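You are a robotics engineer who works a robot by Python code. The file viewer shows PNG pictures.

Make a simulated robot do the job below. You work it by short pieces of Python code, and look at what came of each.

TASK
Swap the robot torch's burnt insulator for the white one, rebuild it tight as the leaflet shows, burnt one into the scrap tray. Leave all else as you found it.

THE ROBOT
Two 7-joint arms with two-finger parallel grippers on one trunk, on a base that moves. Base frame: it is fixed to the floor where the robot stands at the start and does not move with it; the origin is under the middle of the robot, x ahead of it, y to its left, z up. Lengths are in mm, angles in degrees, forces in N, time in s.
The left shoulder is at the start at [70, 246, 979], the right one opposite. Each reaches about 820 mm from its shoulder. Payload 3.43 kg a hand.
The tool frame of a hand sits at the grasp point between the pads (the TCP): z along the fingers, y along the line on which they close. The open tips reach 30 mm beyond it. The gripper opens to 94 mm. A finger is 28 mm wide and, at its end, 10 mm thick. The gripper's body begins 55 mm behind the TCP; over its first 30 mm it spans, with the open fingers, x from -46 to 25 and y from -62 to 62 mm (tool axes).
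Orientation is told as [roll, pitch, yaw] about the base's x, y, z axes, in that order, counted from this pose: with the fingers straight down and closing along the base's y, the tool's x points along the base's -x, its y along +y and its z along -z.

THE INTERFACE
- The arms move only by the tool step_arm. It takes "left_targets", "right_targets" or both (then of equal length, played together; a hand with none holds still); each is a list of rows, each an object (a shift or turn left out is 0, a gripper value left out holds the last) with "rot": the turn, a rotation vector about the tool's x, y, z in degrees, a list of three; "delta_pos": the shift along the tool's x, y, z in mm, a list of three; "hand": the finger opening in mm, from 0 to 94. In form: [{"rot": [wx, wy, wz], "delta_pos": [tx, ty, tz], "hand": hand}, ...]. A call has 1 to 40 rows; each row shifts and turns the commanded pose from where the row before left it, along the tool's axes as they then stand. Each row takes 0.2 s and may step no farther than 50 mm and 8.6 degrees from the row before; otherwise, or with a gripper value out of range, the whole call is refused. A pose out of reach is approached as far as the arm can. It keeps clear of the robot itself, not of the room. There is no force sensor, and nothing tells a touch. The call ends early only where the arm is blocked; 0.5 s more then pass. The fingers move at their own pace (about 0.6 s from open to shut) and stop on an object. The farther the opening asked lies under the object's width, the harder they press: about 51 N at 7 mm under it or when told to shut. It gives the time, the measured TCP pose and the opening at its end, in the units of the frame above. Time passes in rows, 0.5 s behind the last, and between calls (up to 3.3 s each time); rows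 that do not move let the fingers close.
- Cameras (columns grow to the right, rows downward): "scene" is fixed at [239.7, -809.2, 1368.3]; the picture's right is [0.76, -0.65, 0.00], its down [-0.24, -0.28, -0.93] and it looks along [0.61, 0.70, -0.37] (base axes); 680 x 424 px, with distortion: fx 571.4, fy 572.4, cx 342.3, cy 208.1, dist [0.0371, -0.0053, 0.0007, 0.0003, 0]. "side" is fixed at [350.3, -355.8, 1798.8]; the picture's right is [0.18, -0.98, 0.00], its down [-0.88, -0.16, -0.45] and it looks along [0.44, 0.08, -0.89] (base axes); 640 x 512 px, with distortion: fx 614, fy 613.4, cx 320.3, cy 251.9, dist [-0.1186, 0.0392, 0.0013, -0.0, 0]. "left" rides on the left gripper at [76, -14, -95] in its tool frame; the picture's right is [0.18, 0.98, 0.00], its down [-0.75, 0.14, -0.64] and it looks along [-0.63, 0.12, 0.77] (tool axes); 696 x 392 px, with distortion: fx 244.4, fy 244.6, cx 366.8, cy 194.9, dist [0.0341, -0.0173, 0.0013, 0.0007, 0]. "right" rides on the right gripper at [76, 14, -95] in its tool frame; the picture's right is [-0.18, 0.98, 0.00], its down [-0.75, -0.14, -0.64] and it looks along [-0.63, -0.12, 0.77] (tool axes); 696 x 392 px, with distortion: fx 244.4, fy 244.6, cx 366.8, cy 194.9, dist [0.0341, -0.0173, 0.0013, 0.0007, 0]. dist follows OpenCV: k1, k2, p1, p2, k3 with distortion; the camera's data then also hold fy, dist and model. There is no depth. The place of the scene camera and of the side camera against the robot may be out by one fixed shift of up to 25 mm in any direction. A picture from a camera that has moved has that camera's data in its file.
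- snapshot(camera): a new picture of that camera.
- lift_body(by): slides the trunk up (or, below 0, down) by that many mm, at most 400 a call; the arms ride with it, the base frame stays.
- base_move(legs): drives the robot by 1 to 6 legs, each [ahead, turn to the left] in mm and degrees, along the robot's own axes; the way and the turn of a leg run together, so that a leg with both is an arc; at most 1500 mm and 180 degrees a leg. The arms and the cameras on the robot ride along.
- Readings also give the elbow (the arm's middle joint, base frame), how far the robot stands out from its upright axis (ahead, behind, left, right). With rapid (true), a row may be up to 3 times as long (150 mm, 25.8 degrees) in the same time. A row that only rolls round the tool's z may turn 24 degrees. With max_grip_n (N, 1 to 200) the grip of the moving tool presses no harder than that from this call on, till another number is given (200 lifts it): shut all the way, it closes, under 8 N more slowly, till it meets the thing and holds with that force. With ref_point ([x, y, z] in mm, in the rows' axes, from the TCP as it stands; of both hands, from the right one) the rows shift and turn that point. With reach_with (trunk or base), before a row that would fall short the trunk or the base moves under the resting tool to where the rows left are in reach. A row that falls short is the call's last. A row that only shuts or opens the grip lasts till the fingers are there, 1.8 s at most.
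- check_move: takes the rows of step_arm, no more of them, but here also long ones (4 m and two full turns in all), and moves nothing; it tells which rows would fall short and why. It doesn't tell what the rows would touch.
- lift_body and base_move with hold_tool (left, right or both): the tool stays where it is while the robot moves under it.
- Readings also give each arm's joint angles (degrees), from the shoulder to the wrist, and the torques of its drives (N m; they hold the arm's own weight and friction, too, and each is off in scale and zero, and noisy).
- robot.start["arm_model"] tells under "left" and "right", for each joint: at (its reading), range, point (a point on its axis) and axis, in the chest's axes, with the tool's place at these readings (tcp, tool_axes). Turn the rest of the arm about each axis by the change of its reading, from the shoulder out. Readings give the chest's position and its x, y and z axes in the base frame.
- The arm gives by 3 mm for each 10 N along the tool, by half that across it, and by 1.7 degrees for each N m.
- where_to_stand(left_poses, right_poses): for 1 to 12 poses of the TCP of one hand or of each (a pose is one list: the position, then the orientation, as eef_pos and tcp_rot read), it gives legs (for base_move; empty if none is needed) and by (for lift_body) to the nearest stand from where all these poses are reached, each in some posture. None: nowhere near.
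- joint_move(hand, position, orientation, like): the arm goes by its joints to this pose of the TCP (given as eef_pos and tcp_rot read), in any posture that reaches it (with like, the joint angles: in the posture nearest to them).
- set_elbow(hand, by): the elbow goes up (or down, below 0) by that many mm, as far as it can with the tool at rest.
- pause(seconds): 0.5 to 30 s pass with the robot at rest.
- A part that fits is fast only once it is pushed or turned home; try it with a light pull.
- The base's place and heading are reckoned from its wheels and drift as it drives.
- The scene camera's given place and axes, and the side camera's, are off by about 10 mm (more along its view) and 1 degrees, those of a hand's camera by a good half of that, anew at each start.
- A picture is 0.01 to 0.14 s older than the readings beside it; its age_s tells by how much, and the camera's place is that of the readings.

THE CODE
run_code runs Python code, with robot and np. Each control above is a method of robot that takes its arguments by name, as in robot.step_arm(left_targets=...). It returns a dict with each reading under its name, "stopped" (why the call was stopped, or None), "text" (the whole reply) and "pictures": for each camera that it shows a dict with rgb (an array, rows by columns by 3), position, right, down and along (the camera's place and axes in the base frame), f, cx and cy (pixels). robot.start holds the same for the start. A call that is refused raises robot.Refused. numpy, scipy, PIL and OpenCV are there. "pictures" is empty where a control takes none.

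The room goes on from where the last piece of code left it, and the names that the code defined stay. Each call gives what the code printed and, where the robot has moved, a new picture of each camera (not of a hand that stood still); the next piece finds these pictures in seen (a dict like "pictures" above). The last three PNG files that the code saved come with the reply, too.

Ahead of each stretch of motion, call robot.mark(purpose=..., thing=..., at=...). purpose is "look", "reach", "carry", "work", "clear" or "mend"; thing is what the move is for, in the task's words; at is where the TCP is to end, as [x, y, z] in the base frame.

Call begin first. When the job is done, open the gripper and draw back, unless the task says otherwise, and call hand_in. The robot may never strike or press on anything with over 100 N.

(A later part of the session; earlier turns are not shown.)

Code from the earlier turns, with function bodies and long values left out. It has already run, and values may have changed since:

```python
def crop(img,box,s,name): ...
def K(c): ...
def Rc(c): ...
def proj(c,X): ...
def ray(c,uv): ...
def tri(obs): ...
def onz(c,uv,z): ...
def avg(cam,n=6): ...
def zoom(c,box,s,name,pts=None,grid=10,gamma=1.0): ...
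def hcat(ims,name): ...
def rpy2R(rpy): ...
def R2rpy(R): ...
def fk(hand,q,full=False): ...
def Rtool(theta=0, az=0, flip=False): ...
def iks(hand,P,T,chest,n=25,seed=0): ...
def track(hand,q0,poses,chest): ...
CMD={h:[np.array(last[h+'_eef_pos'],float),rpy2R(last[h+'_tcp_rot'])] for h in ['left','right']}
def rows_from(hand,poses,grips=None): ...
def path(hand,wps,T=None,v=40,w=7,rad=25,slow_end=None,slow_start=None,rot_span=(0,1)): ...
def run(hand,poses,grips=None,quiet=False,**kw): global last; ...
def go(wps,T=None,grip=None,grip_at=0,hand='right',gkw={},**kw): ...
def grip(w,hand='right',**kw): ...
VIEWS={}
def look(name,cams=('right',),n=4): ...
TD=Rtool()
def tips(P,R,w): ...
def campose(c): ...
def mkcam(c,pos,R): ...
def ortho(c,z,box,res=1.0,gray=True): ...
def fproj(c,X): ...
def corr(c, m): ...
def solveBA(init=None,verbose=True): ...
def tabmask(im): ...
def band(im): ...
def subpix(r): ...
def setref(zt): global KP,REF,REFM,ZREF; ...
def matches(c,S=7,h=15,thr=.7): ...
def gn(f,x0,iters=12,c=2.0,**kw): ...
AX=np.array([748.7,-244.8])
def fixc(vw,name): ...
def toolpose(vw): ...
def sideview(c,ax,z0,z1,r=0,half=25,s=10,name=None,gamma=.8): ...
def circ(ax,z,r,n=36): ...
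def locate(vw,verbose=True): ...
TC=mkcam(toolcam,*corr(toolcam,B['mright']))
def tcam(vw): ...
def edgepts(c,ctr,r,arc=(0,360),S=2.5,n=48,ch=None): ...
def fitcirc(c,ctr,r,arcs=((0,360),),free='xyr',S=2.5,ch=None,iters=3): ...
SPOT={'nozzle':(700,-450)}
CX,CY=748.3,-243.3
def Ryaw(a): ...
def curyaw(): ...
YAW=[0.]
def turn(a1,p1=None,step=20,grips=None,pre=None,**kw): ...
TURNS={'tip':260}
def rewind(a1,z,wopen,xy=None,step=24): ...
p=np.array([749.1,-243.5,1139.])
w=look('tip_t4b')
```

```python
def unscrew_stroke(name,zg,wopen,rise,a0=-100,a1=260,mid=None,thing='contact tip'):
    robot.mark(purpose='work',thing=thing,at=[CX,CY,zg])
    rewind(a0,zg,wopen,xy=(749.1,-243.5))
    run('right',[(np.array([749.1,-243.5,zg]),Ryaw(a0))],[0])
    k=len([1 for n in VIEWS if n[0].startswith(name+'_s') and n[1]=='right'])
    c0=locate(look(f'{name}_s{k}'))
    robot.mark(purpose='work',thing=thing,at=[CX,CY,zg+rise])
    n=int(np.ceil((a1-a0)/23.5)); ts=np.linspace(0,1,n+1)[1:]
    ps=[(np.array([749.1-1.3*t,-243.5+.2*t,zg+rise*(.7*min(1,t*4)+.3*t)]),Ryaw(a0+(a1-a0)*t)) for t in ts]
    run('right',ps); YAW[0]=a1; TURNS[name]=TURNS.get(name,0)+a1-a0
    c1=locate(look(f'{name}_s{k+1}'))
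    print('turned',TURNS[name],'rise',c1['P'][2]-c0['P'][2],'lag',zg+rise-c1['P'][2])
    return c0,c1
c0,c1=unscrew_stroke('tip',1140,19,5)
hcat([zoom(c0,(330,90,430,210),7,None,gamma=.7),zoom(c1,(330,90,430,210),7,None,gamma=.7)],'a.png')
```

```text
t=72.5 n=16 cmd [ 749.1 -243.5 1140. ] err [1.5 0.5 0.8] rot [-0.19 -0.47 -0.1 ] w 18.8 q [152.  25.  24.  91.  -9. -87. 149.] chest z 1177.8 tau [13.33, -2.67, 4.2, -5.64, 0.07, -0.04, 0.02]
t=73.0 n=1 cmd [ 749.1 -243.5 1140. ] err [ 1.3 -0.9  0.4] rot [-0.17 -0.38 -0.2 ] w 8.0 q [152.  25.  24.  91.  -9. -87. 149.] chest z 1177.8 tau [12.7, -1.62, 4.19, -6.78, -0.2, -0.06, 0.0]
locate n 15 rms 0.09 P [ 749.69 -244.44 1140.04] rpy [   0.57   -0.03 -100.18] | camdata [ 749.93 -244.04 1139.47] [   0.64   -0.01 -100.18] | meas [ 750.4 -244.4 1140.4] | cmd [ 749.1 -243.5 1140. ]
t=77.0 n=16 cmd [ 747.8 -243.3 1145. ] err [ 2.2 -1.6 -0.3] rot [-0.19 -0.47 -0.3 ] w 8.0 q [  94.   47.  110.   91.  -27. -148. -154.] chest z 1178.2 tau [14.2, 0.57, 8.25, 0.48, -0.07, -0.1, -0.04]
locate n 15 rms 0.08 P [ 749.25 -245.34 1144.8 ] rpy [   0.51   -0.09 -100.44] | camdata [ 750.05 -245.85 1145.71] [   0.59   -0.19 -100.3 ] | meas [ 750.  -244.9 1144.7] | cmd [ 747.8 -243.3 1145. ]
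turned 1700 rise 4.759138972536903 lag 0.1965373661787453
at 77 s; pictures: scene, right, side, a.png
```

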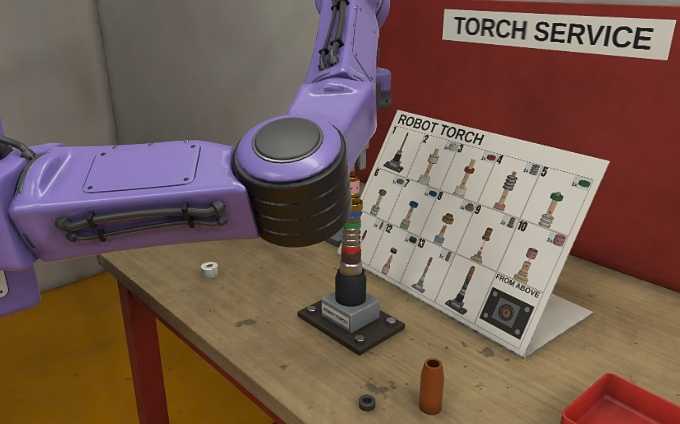

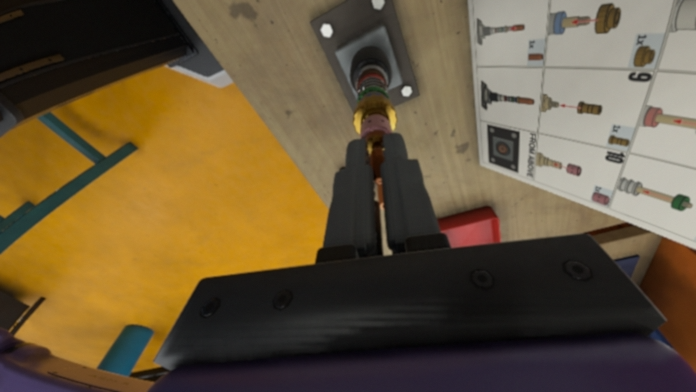

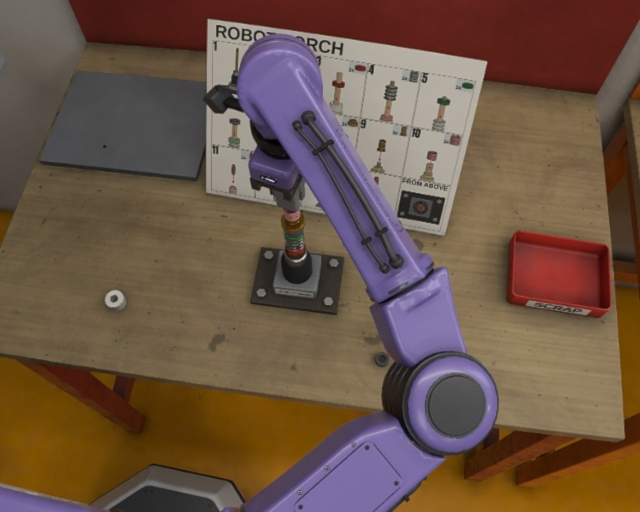

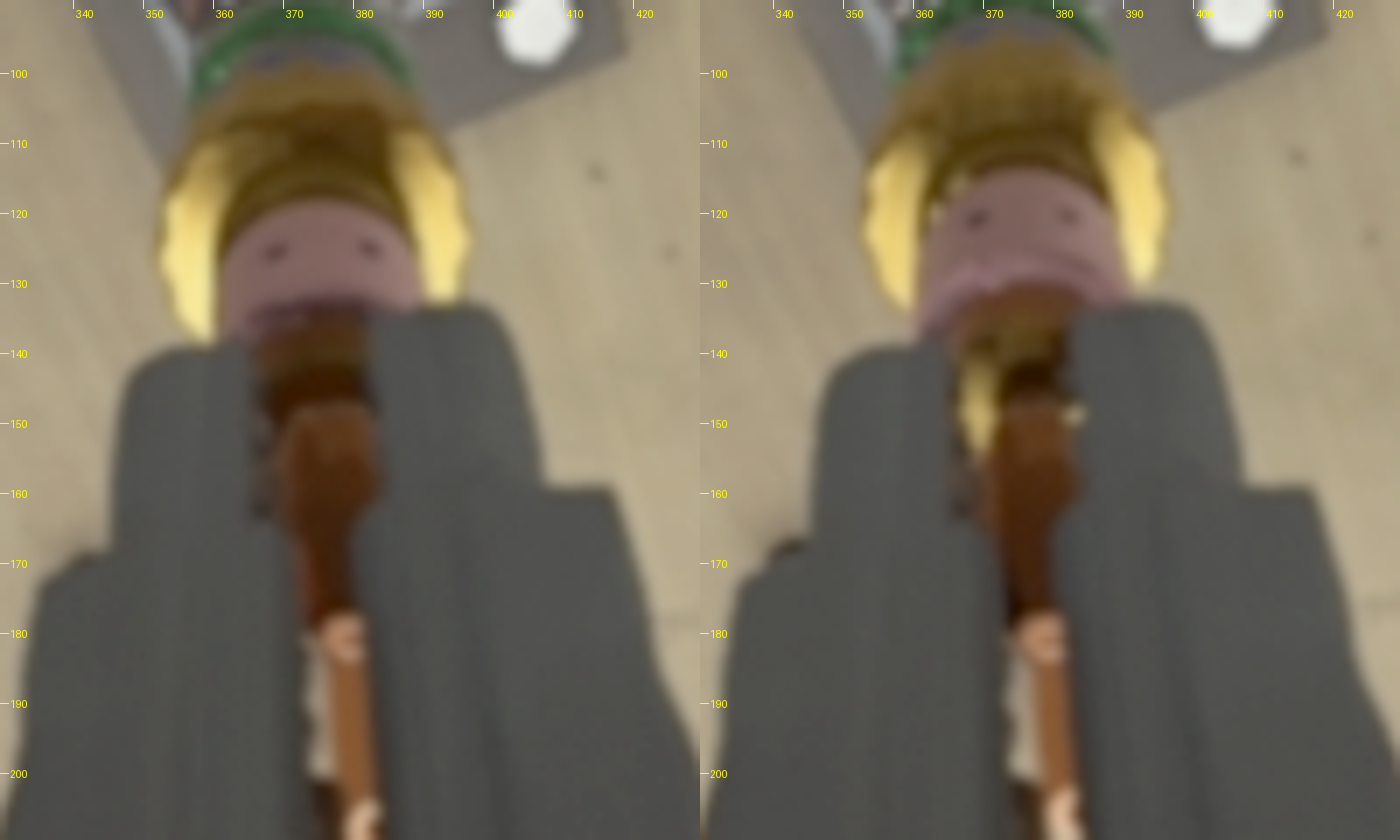

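```python
def goy(wps,a1,span=(0,1),grip=None,grip_at=0,gkw={},wmax=22,**kw):
    """top-down move with a roll about the vertical from YAW to a1 inside span of the path"""
    a0=YAW[0]; P0=CMD['right'][0]
    ps=path('right',wps,None,**kw); P=np.array([P0]+[p for p,_ in ps]); S=np.r_[0,np.cumsum(np.linalg.norm(np.diff(P,axis=0),axis=1))]
    fine=path('right',wps,None,**{**kw,'v':3,'slow_end':None,'slow_start':None}); F=np.array([P0]+[p for p,_ in fine]); SF=np.r_[0,np.cumsum(np.linalg.norm(np.diff(F,axis=0),axis=1))]
    s=np.linspace(0,1,2001); tt=np.interp(s,S/S[-1],np.arange(len(S))); f=np.clip((s-span[0])/(span[1]-span[0]),0,1); ya=a0+(a1-a0)*f
    dt=np.maximum(np.diff(tt),np.abs(np.diff(ya))/wmax); tt=np.r_[0,np.cumsum(dt)]; n=int(np.ceil(tt[-1]-1e-6))
    out=[]
    for t in np.linspace(0,tt[-1],n+1)[1:]:
        si=np.interp(t,tt,s); out.append((np.array([np.interp(si,SF/SF[-1],F[:,k]) for k in range(3)]),Ryaw(np.interp(si,s,ya))))
    g=None
    if grip is not None: g=[None]*n; g[min(n-1,int(grip_at*n))]=grip
    r=run('right',out,g,**gkw); YAW[0]=a1; return r
robot.mark(purpose='carry',thing='contact tip',at=[640,-395,920])
try:
    goy([(747.8,-243.3,1172),(660,-360,1150),(640,-395,1000),(640,-395,922)],0,span=(.05,.62),rad=[14,70,60],slow_start=(14,8),slow_end=(12,10),v=45)
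except robot.Refused as e: print(e)
v=look('tip_over',('right','scene','side')); c=locate(v)
s=fixc(VIEWS['tip_over','scene'],'scene')
hcat([zoom(v,(330,90,430,210),8,None,gamma=.6),sideview(s,c['P'][:2],850,930,0,s=10),sideview(s,AX,1050,1130,0,s=10)],'a.png')
```

```text
row 3 steps farther than a row can; nothing moved
locate n 15 rms 0.08 P [ 749.23 -245.31 1144.77] rpy [   0.51   -0.09 -100.44] | camdata [ 750.05 -245.85 1145.71] [   0.59   -0.19 -100.3 ] | meas [ 750.  -244.9 1144.7] | cmd [ 747.8 -243.3 1145. ]
at 77 s; pictures: scene, side, a.png
```

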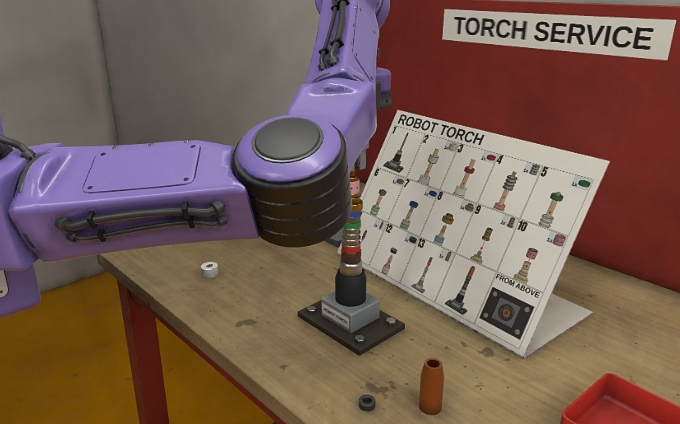

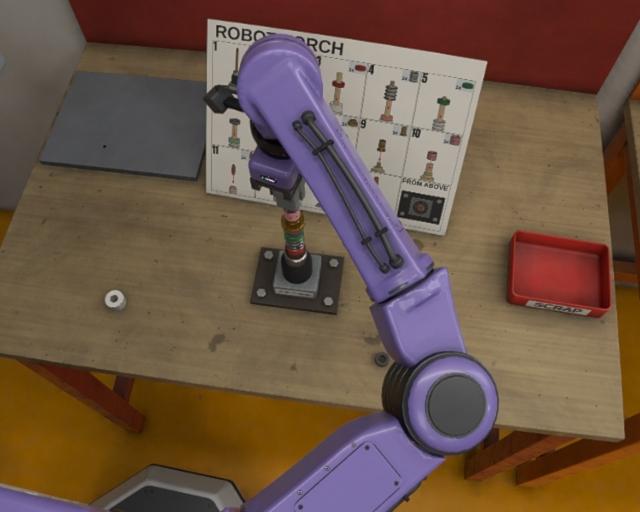

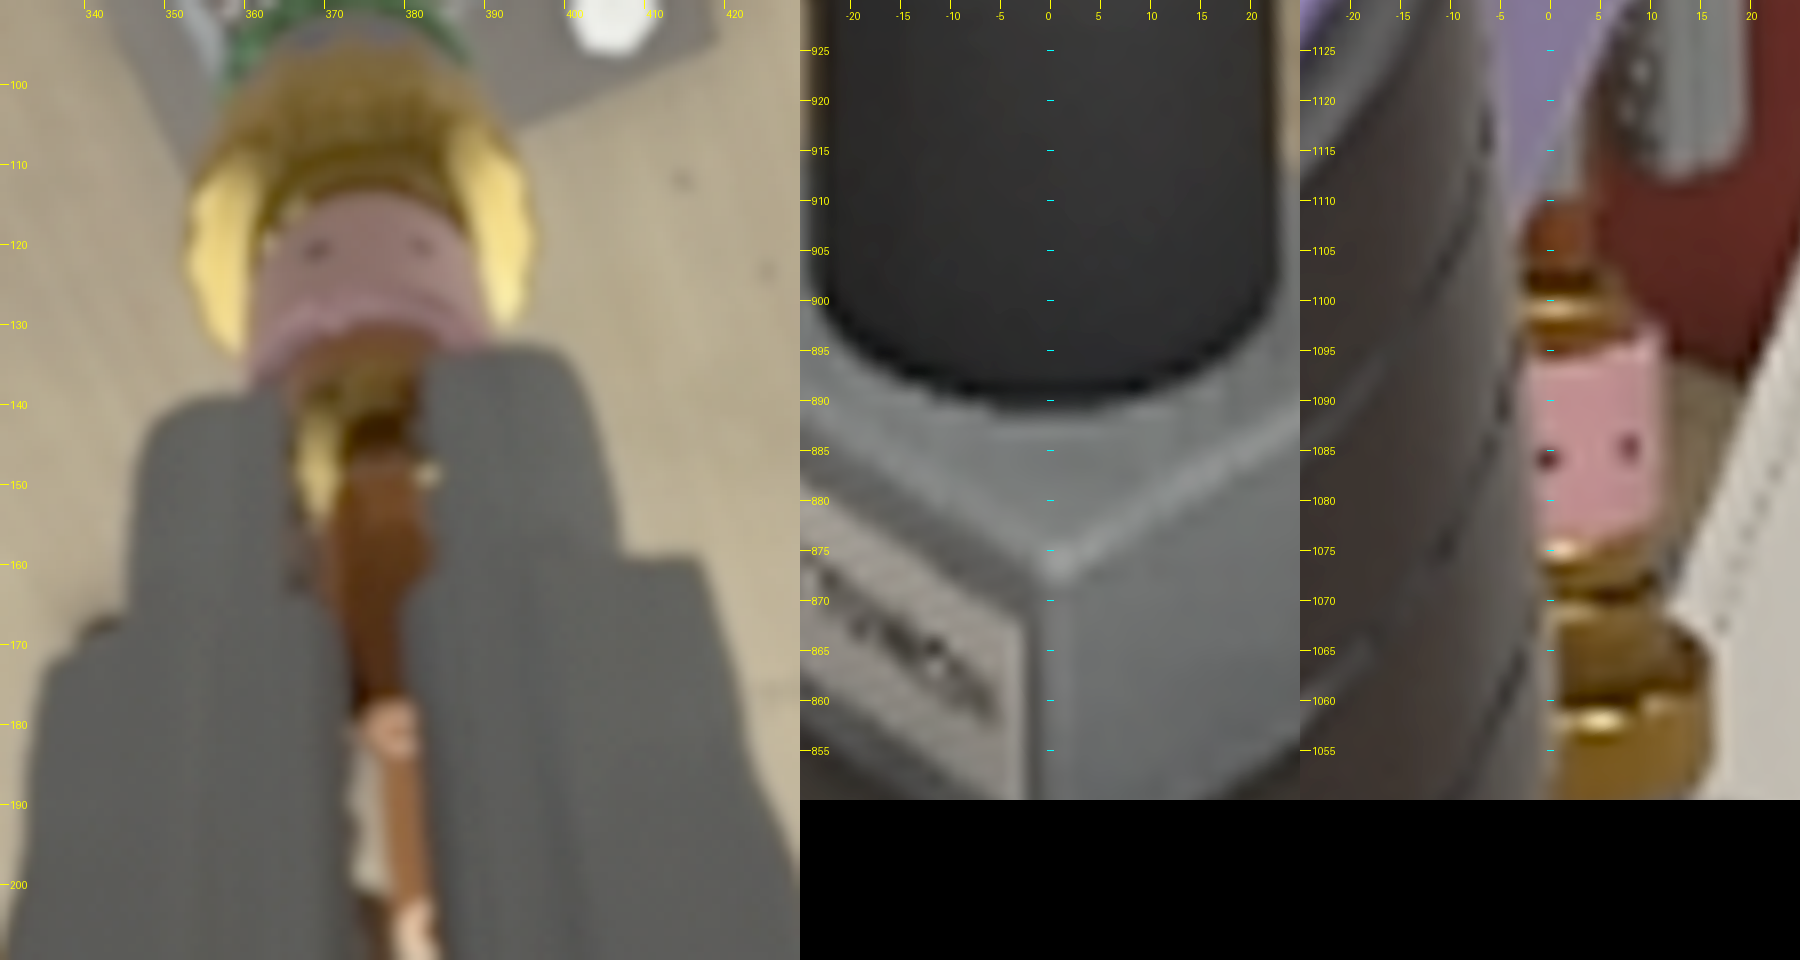

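```python
robot.mark(purpose='carry',thing='contact tip',at=[640,-395,922])
goy([(747.8,-243.3,1172),(660,-360,1150),(640,-395,1000),(640,-395,922)],0,span=(.03,.95),wmax=8.4,rad=[14,70,60],slow_start=(14,8),slow_end=(12,10),v=45)
v=look('tip_over',('right','scene','side')); c=locate(v)
s=fixc(VIEWS['tip_over','scene'],'scene')
hcat([zoom(v,(330,90,430,210),8,None,gamma=.6),sideview(s,c['P'][:2],850,930,0,s=10),sideview(s,AX,1050,1130,0,s=10)],'a.png')
```

```text
t=84.5 n=35 cmd [ 640. -395.  922.] err [ 2.6 -2.4  1.7] rot [-0.2 -0.2  0.1] w 8.0 q [114.  86.  55. 116. -65. -94.  58.] chest z 1177.9 tau [7.69, -4.06, 7.85, 0.57, -0.06, -0.08, -0.04]
locate n 13 rms 0.25 P [ 642.16 -397.08  923.05] rpy [-0.04 -0.16  0.02] | camdata [ 642.57 -396.45  923.09] [ 0.03 -0.22  0.01] | meas [ 642.6 -397.4  923.7] | cmd [ 640. -395.  922.]
at 84 s; pictures: scene, right, side, a.png
```

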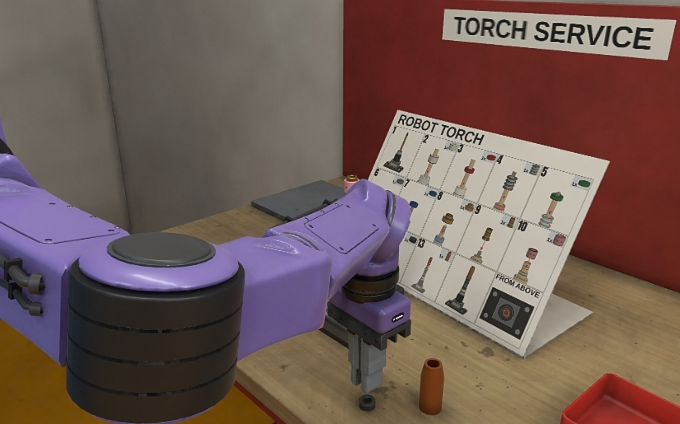

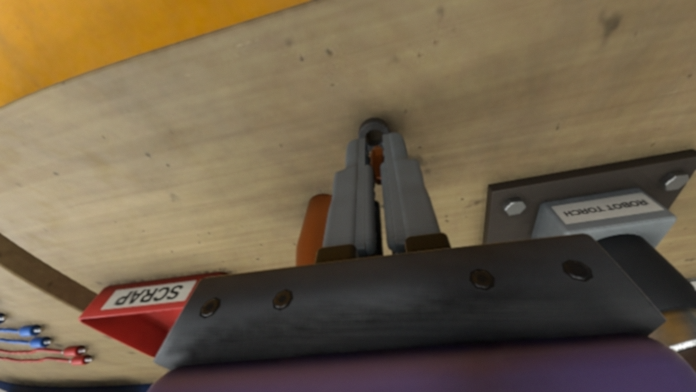

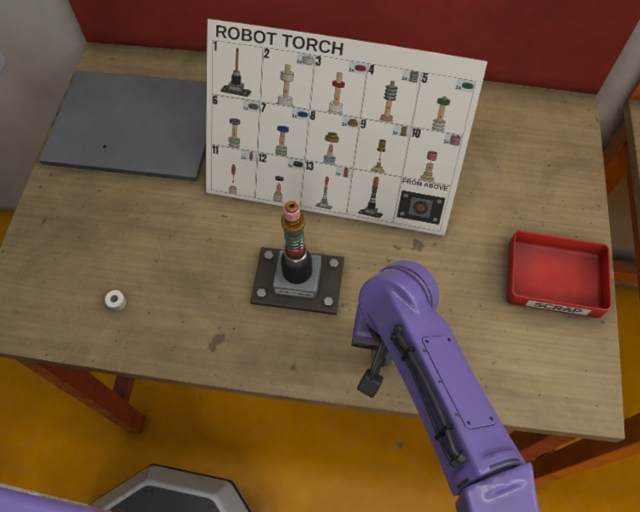

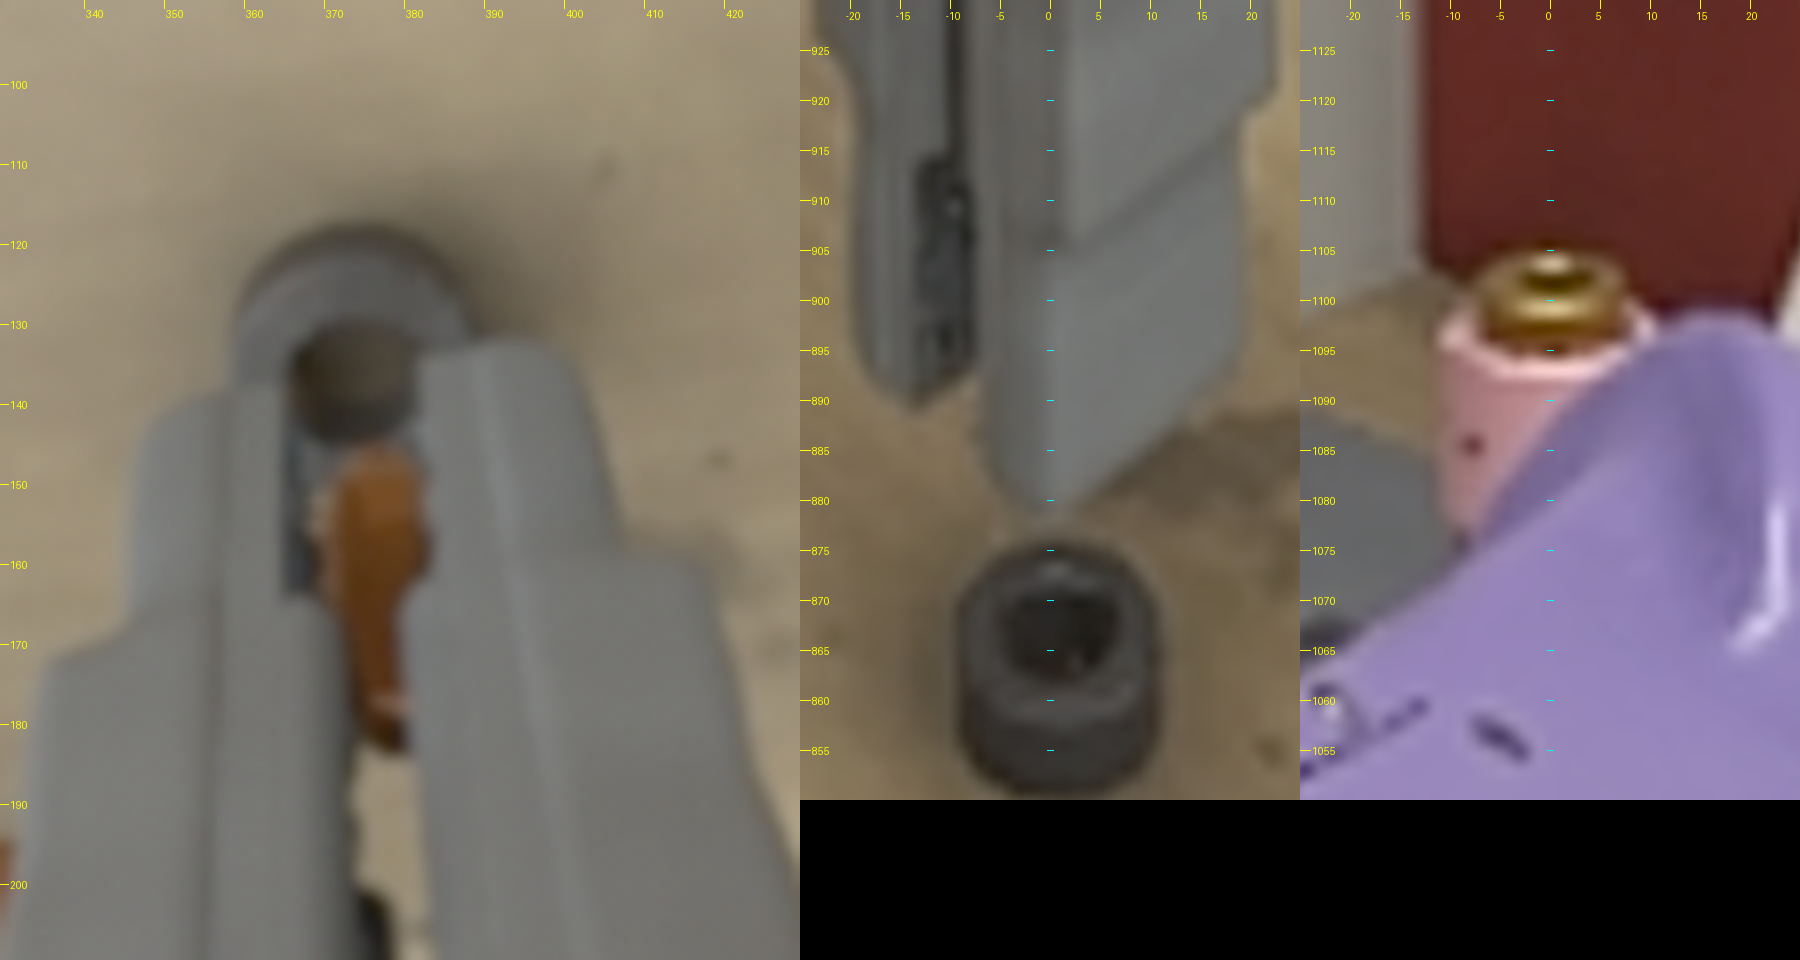

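```python
t=tcam(v)
a=fitcirc(t,(0,0,868.4-c['P'][2]),5.6,arcs=((60,300),(-40,40)),free='xyr',S=2); print('ring hole',a[:2])
tb=tcam(VIEWS['blk_rel','right']); b=fitcirc(tb,(0,0,868.4-890.95),5.6,S=2); print('ring at release',b[:2])
t4=tcam(VIEWS['tip_s1','right'])
t4=mkcam(VIEWS['tip_s1','right'],TD@TC['position'],Rc(TC)@TD.T)
d=fitcirc(t4,(0,0,-8.3),2.2,S=1.5); print('tip top',d[:2])
print(onz(t4,(378.6,180.5),-8.3))
for L in (4,5,6,8): print(L,fproj(t,[[-3-.3,0,-33.8-L],[-3.5-.3,0,-33.8-L]]))
print(fproj(t,[[-4.4-.3,0,-33.8],[-5-.3,0,-33.8]]))
hcat([zoom(v,(355,115,400,195),12,None,a[2],gamma=.6),zoom(t4,(355,115,400,195),12,None,d[2],gamma=.6),zoom(tb,(355,125,400,205),12,None,b[2],gamma=.6)],'a.png')
```

```text
ring hole (array([ -0.79,  -1.56, -54.65,   5.76]), 0.15042203519484734)
ring at release (array([ -0.6 ,   0.73, -22.55,   5.78]), 0.300667527683161)
tip top (array([ 0.5 ,  0.23, -8.3 ,  1.96]), 0.14156234722060868)
[ 0.3  -0.09 -8.3 ]
4 [[375.93 146.3 ]
 [375.79 145.55]]
5 [[375.88 145.48]
 [375.74 144.74]]
6 [[375.83 144.68]
 [375.69 143.94]]
8 [[375.73 143.09]
 [375.6  142.36]]
[[375.74 147.53]
 [375.58 146.61]]
at 84 s; pictures: a.png
```

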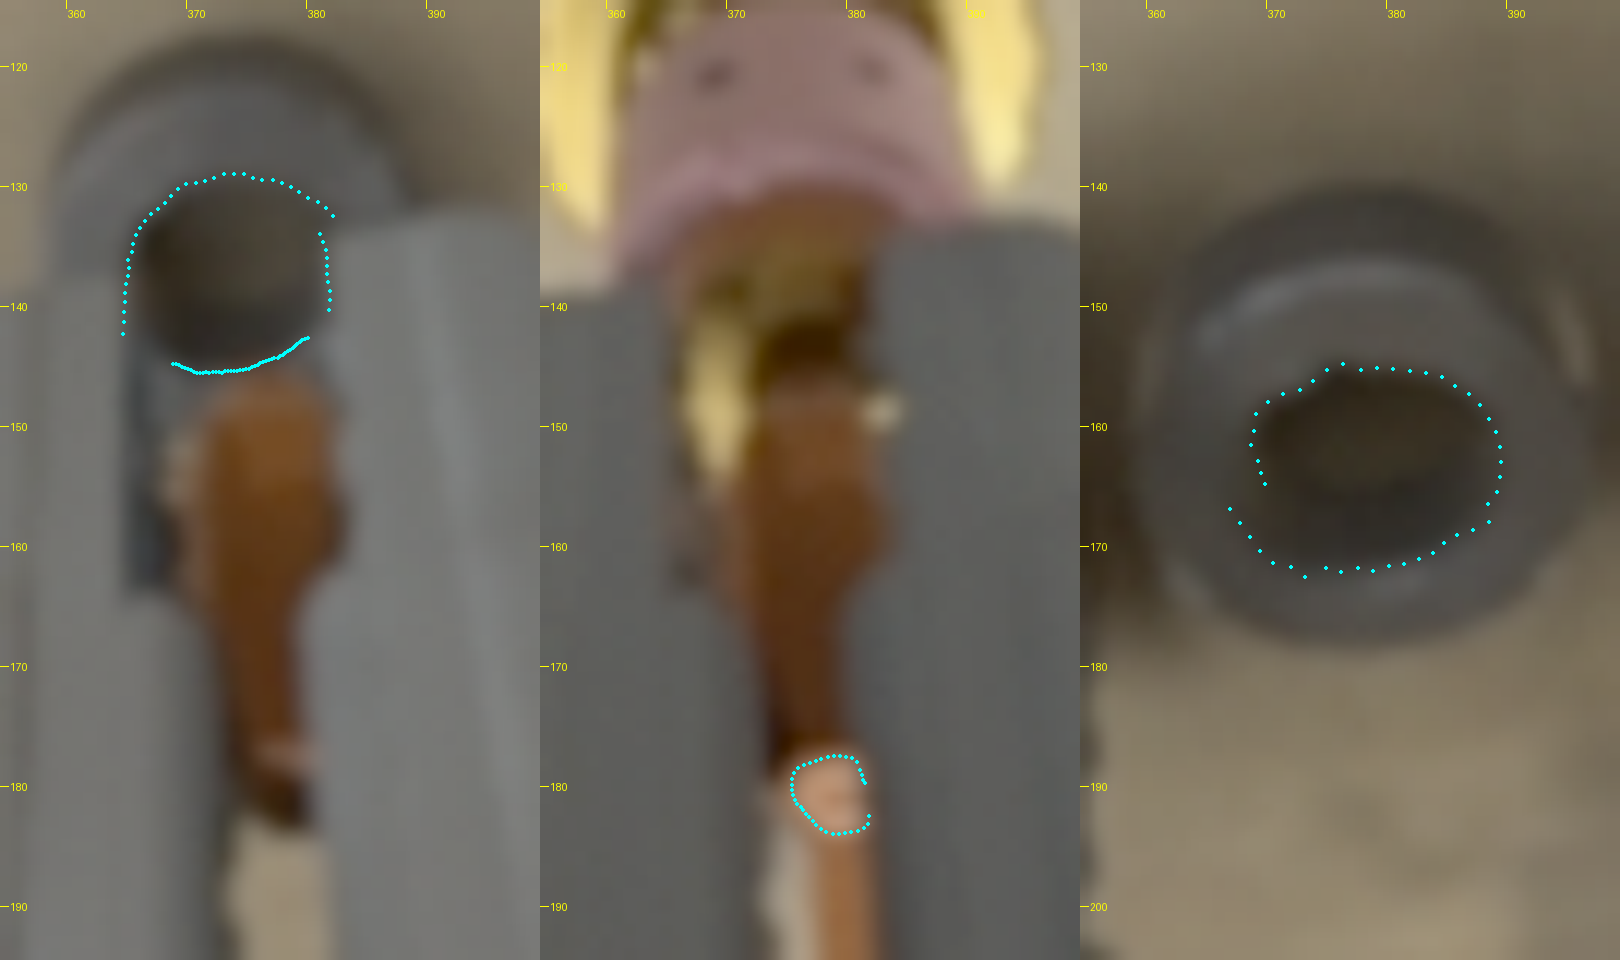

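```python
robot.mark(purpose='carry',thing='contact tip',at=[639,-395.8,898])
go([(639,-395.8,915),(639,-395.8,903.5)],v=7,rad=3)
v=look('tip_in1',('right','scene')); c=locate(v); t=tcam(v)
a=fitcirc(t,(0,0,859.4-c['P'][2]),10.4,arcs=((140,220),),free='xy',S=2); print('ring',a[:2])
s=fixc(VIEWS['tip_in1','scene'],'scene')
hcat([zoom(v,(350,115,405,195),12,None,a[2],gamma=.6),sideview(s,c['P'][:2],845,900,0,s=14)],'a.png')
```

```text
t=85.6 n=3 cmd [ 639.  -395.8  903.5] err [ 3.4 -2.4  1.9] rot [-0.3 -0.2  0.2] w 8.0 q [112.  85.  53. 115. -68. -90.  57.] chest z 1177.9 tau [8.13, -3.87, 7.99, 0.45, 0.07, -0.15, -0.05]
locate n 7 rms 0.11 P [ 641.35 -397.96  903.86] rpy [-0.11 -0.19  0.07] | camdata [ 642.36 -398.58  904.84] [-0.04 -0.25  0.21] | meas [ 642.4 -398.2  905.4] | cmd [ 639.  -395.8  903.5]
ring (array([  0.33,  -0.22, -44.46,  10.4 ]), 0.06384257449745157)
at 86 s; pictures: scene, right, side, a.png
```

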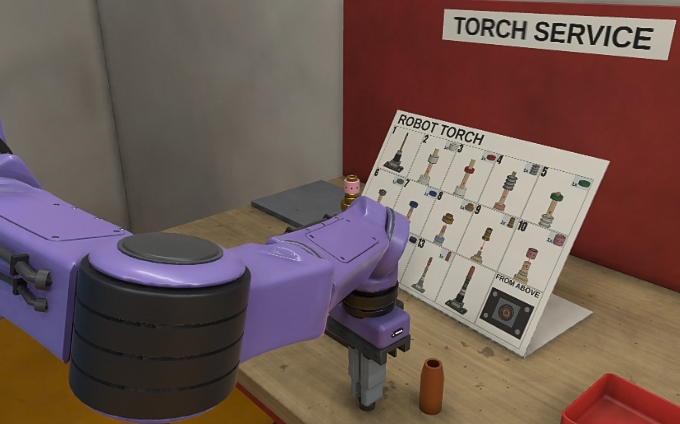

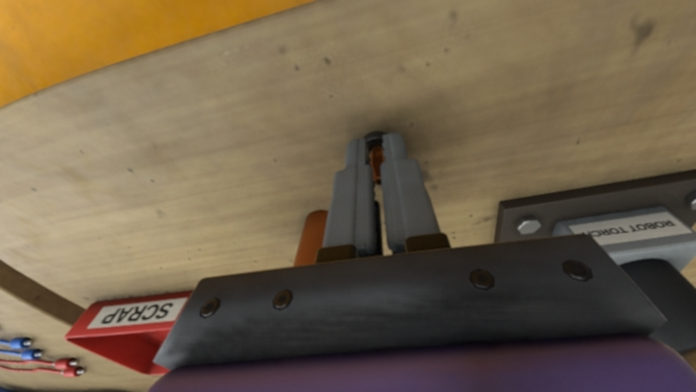

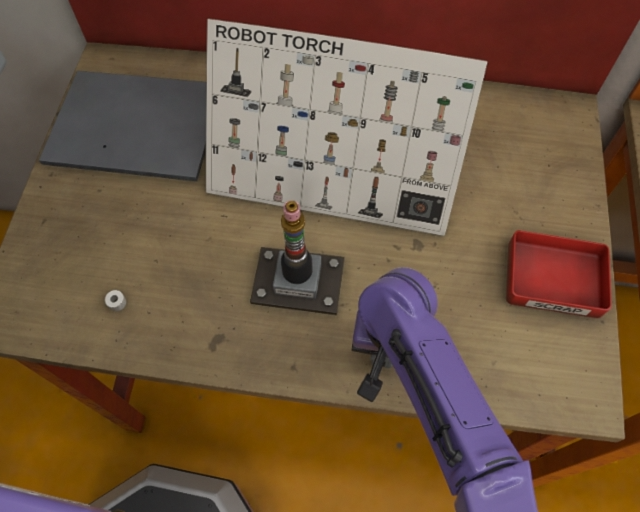

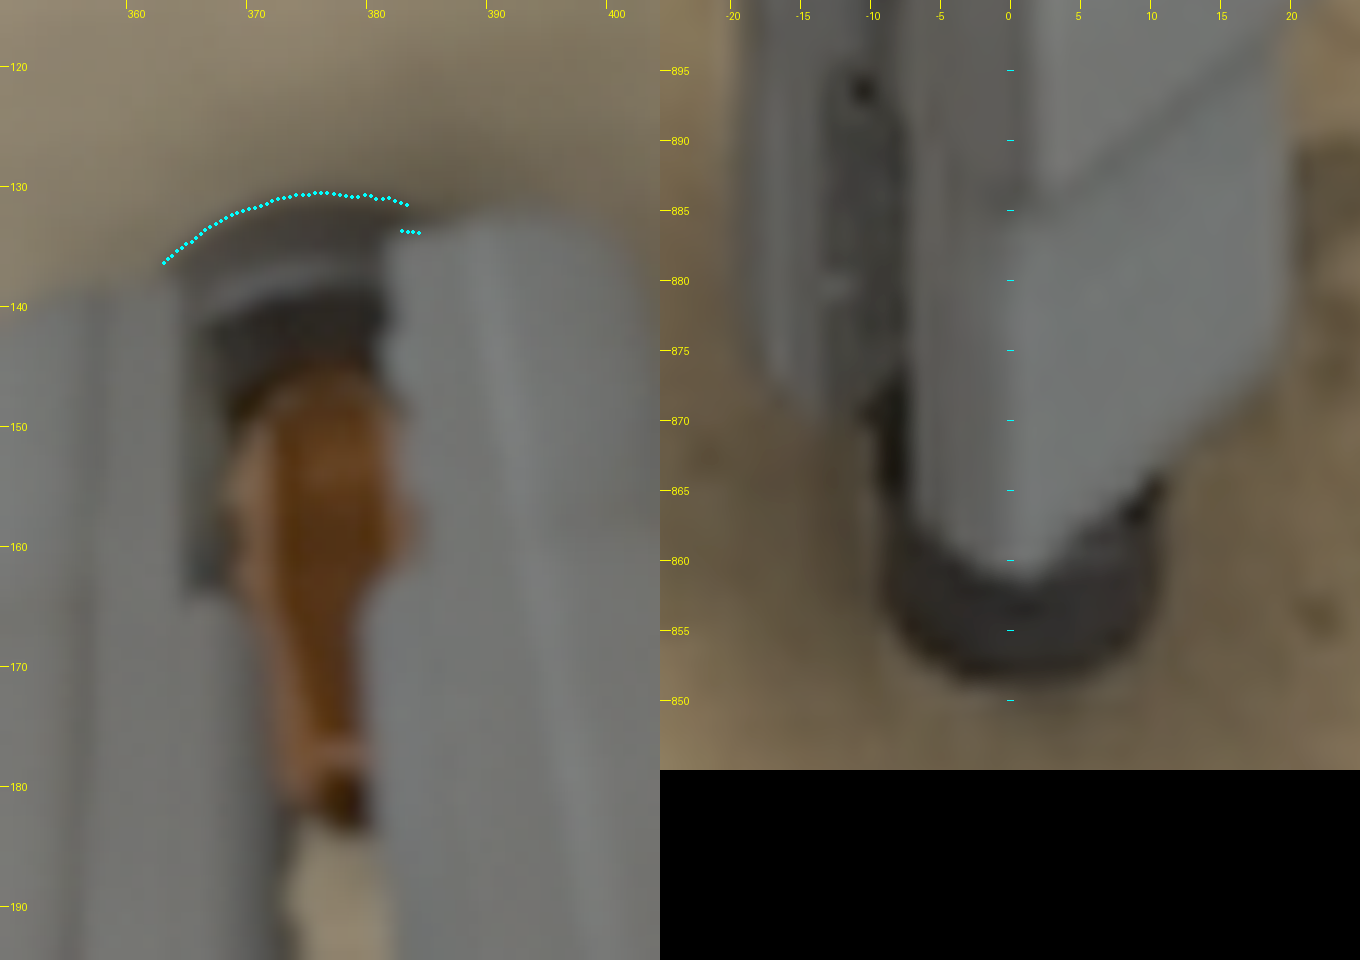

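```python
go([(639,-395.8,898.0)],v=3)
v=look('tip_in2',('right','scene')); c=locate(v); t=tcam(v)
a=fitcirc(t,(0,0,859.4-c['P'][2]),10.4,arcs=((150,210),),free='xy',S=2); print('ring',a[:2])
s=fixc(VIEWS['tip_in2','scene'],'scene')
hcat([zoom(v,(350,115,405,195),12,None,gamma=.6),sideview(s,c['P'][:2],845,900,0,s=14)],'a.png')
```

```text
t=86.4 n=2 cmd [ 639.  -395.8  898. ] err [ 3.7 -2.4  2.8] rot [-0.3 -0.4 -0. ] w 8.0 q [112.  85.  53. 115. -69. -89.  56.] chest z 1177.3 tau [6.02, -3.91, 6.08, 0.81, 0.14, 0.07, -0.04]
locate n 7 rms 0.2 P [ 641.55 -398.07  900.07] rpy [-0.08 -0.34 -0.  ] | camdata [ 641.72 -397.94  900.84] [ 0.03 -0.48  0.08] | meas [ 642.7 -398.2  900.8] | cmd [ 639.  -395.8  898. ]
ring (array([ -0.03,   0.08, -40.67,  10.4 ]), 0.018706451514489686)
at 86 s; pictures: scene, right, side, a.png
```

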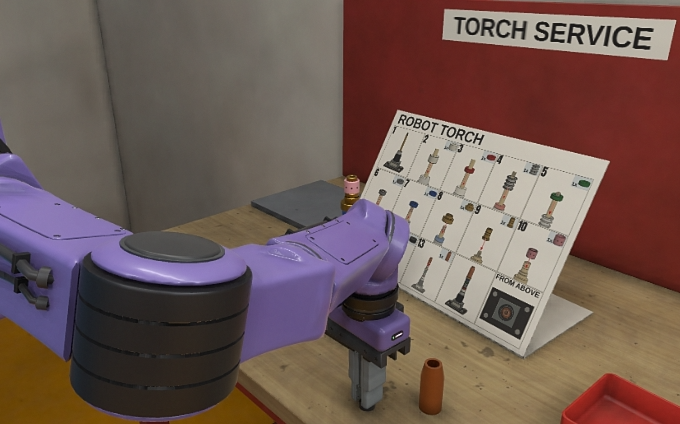

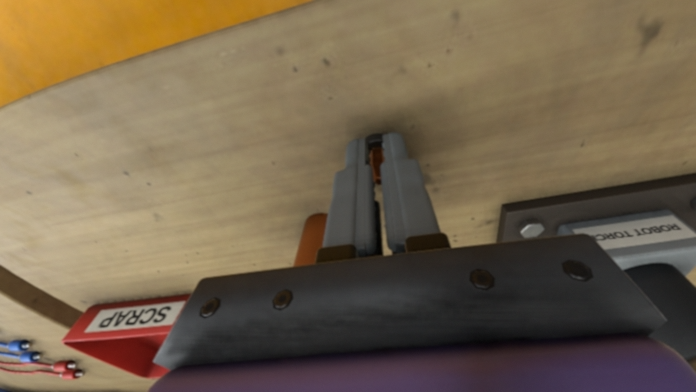

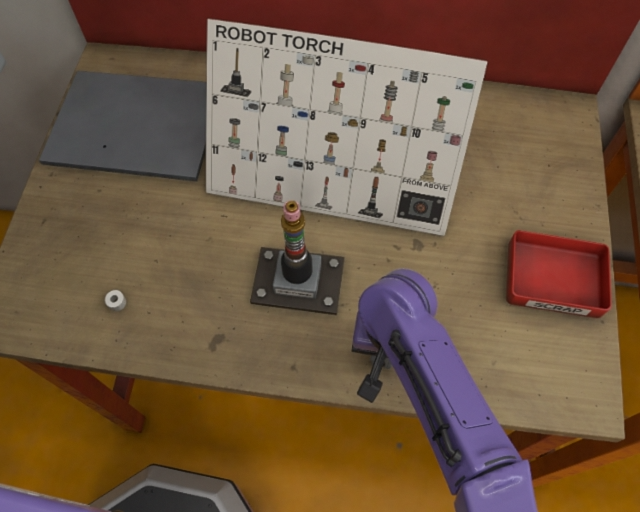

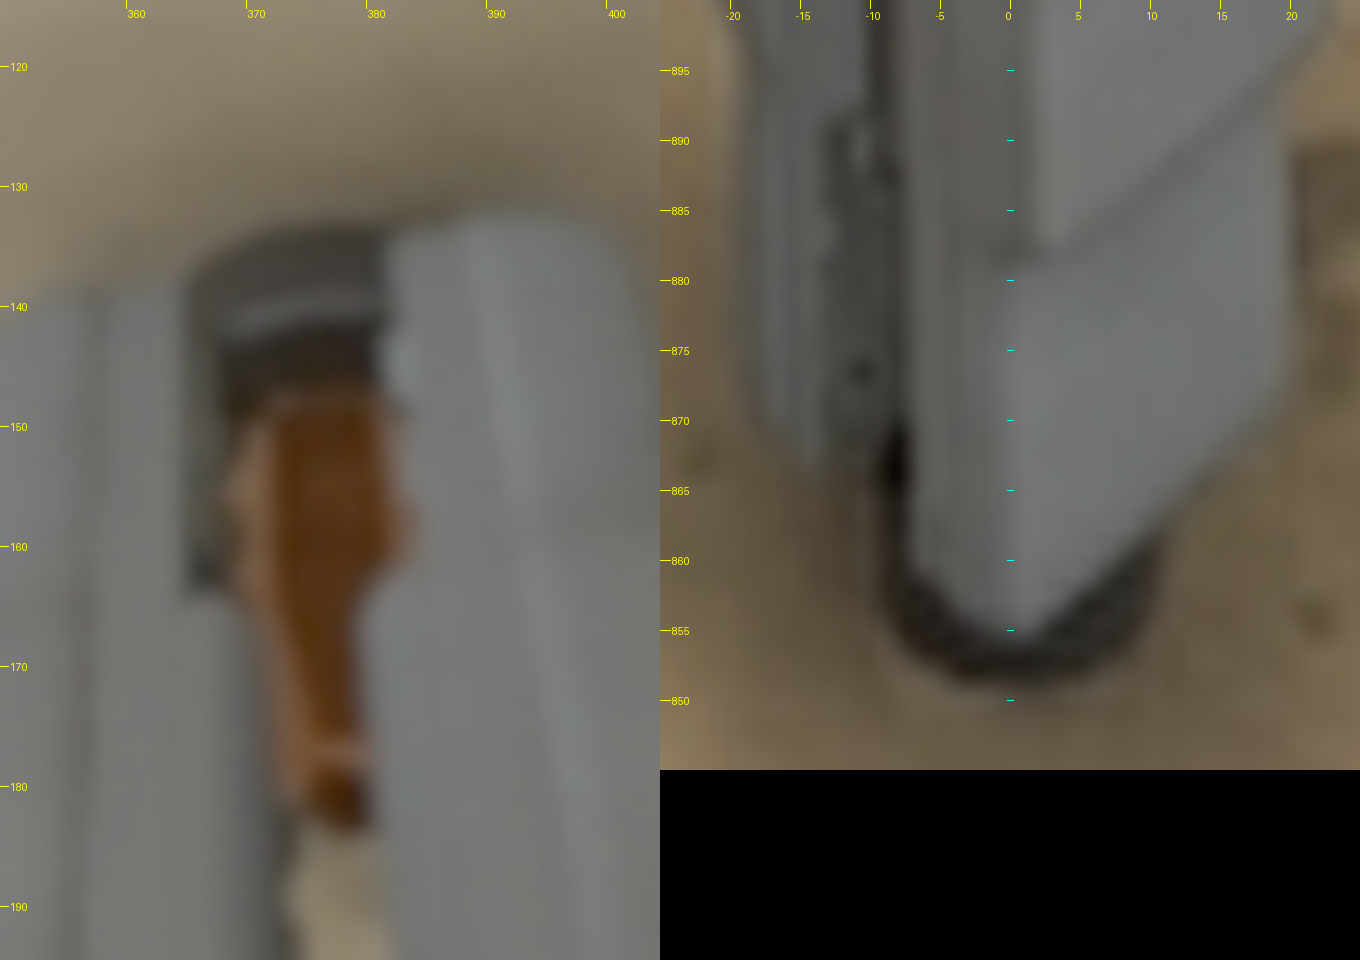

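```python
SPOT['tip']=(639,-395.8,899.5)
robot.mark(purpose='clear',thing='contact tip',at=list(SPOT['tip']))
p=np.array(SPOT['tip'])
run('right',[(p,TD)]*4,[None,None,20,None])
v=look('tip_rel',('right','scene')); c=locate(v); t=tcam(v)
s=fixc(VIEWS['tip_rel','scene'],'scene')
hcat([zoom(v,(350,115,405,195),12,None,gamma=.6),sideview(s,c['P'][:2],845,900,0,s=14)],'a.png')
```

```text
t=87.5 n=4 cmd [ 639.  -395.8  899.5] err [ 4.2 -3.   0.7] rot [-0.2 -0.2 -0. ] w 20.0 q [112.  85.  53. 115. -69. -89.  57.] chest z 1178.5 tau [7.89, -4.18, 7.97, 0.52, 0.0, -0.11, -0.04]
locate n 7 rms 0.2 P [ 641.5  -397.78  899.54] rpy [-0.12 -0.23 -0.03] | camdata [ 641.65 -397.85  900.29] [ 0.08 -0.38  0.09] | meas [ 643.2 -398.8  900.2] | cmd [ 639.  -395.8  899.5]
at 88 s; pictures: scene, right, side, a.png
```

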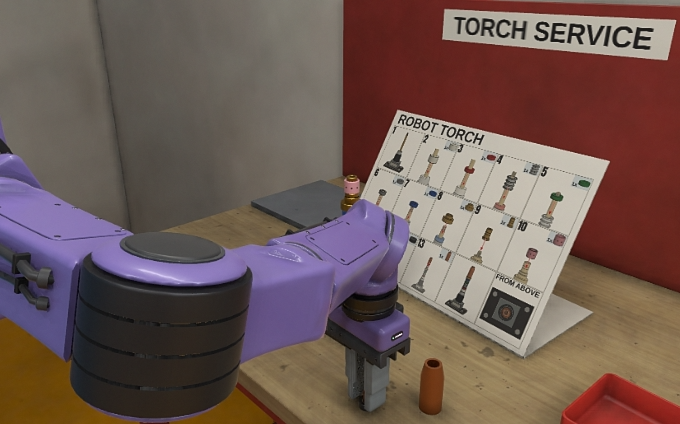

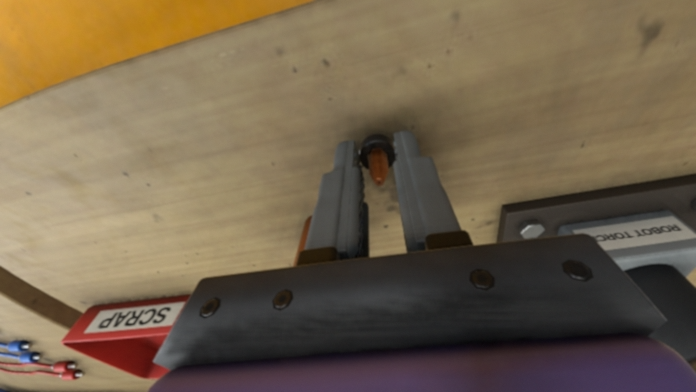

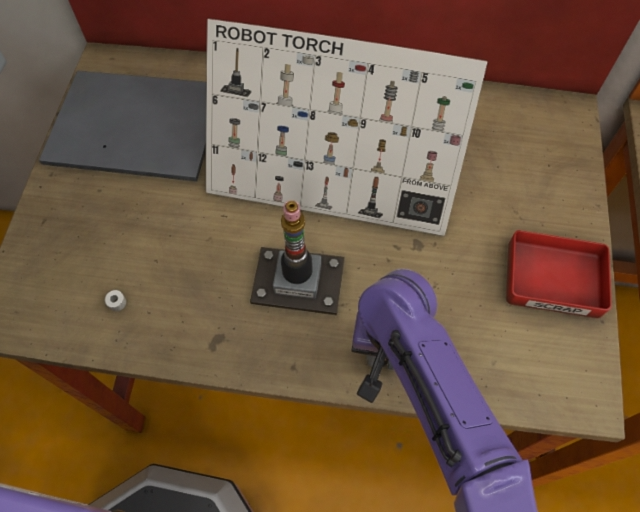

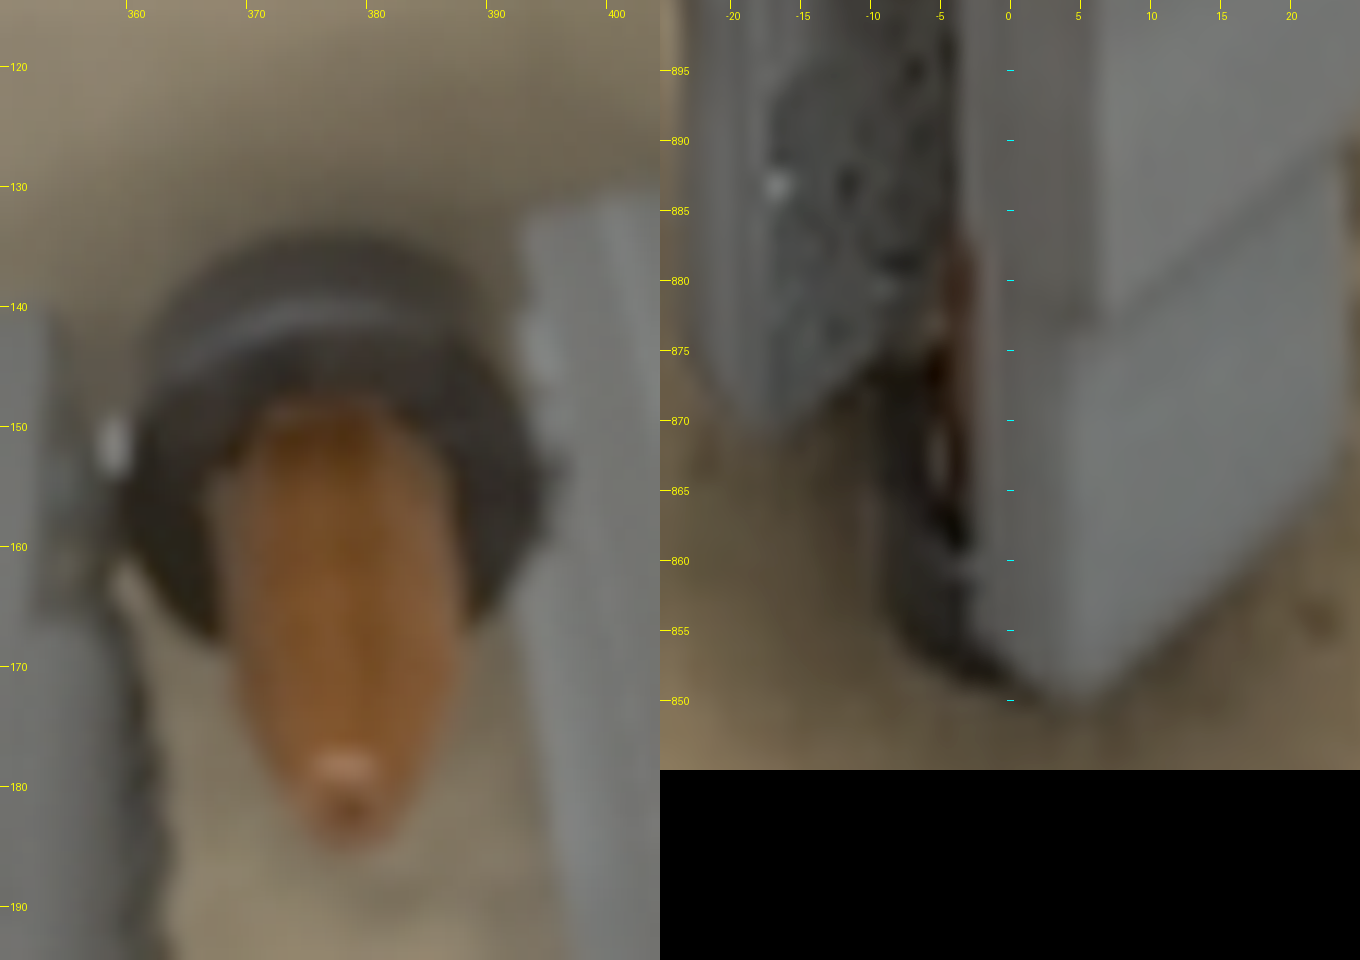

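```python
robot.mark(purpose='reach',thing='pink diffuser',at=[CX,CY,1113.5])
go([(639,-395.8,1010),(670,-340,1160),(CX,CY-.3,1160),(CX,CY-.3,1113.5)],rad=[60,60,22],v=45,grip=36,grip_at=.35,slow_end=(20,14),slow_start=(25,14))
w=look('dif_open',('right','scene')); c=locate(w); t=tcam(w)
a=fitcirc(t,(0,0,1080-c['P'][2]),10.7,arcs=((120,240),),free='xy',S=2); print('dif',a[:2])
b=fitcirc(t,(0,0,1102.5-c['P'][2]),3.6,free='xyr',S=2); print('holder hole',b[:2])
hcat([zoom(w,(330,110,430,210),8,None,np.r_[a[2],b[2]],gamma=.7),zoom(VIEWS['dif_open','scene'],(325,150,380,220),11,None)],'a.png')
```

```text
t=90.9 n=14 cmd [ 748.3 -243.6 1113.5] err [ 2.7 -1.9  0.1] rot [-0.2 -0.4 -0.6] w 35.9 q [ 122.   48.   69.   93.  -33. -113.   79.] chest z 1175.6 tau [13.4, -1.84, 7.85, -2.1, -0.06, -0.06, -0.02]
locate n 37 rms 0.2 P [ 749.9  -244.46 1114.19] rpy [-0.09 -0.18 -0.46] | camdata [ 749.7  -245.31 1114.21] [-0.02 -0.31 -0.43] | meas [ 751.  -245.5 1113.6] | cmd [ 748.3 -243.6 1113.5]
dif (array([ -1.14,   1.2 , -34.19,  10.7 ]), 0.21228138191910162)
holder hole (array([ -0.87,   0.66, -11.69,   3.38]), 0.13064039885585)
at 91 s; pictures: scene, right, side, a.png
```

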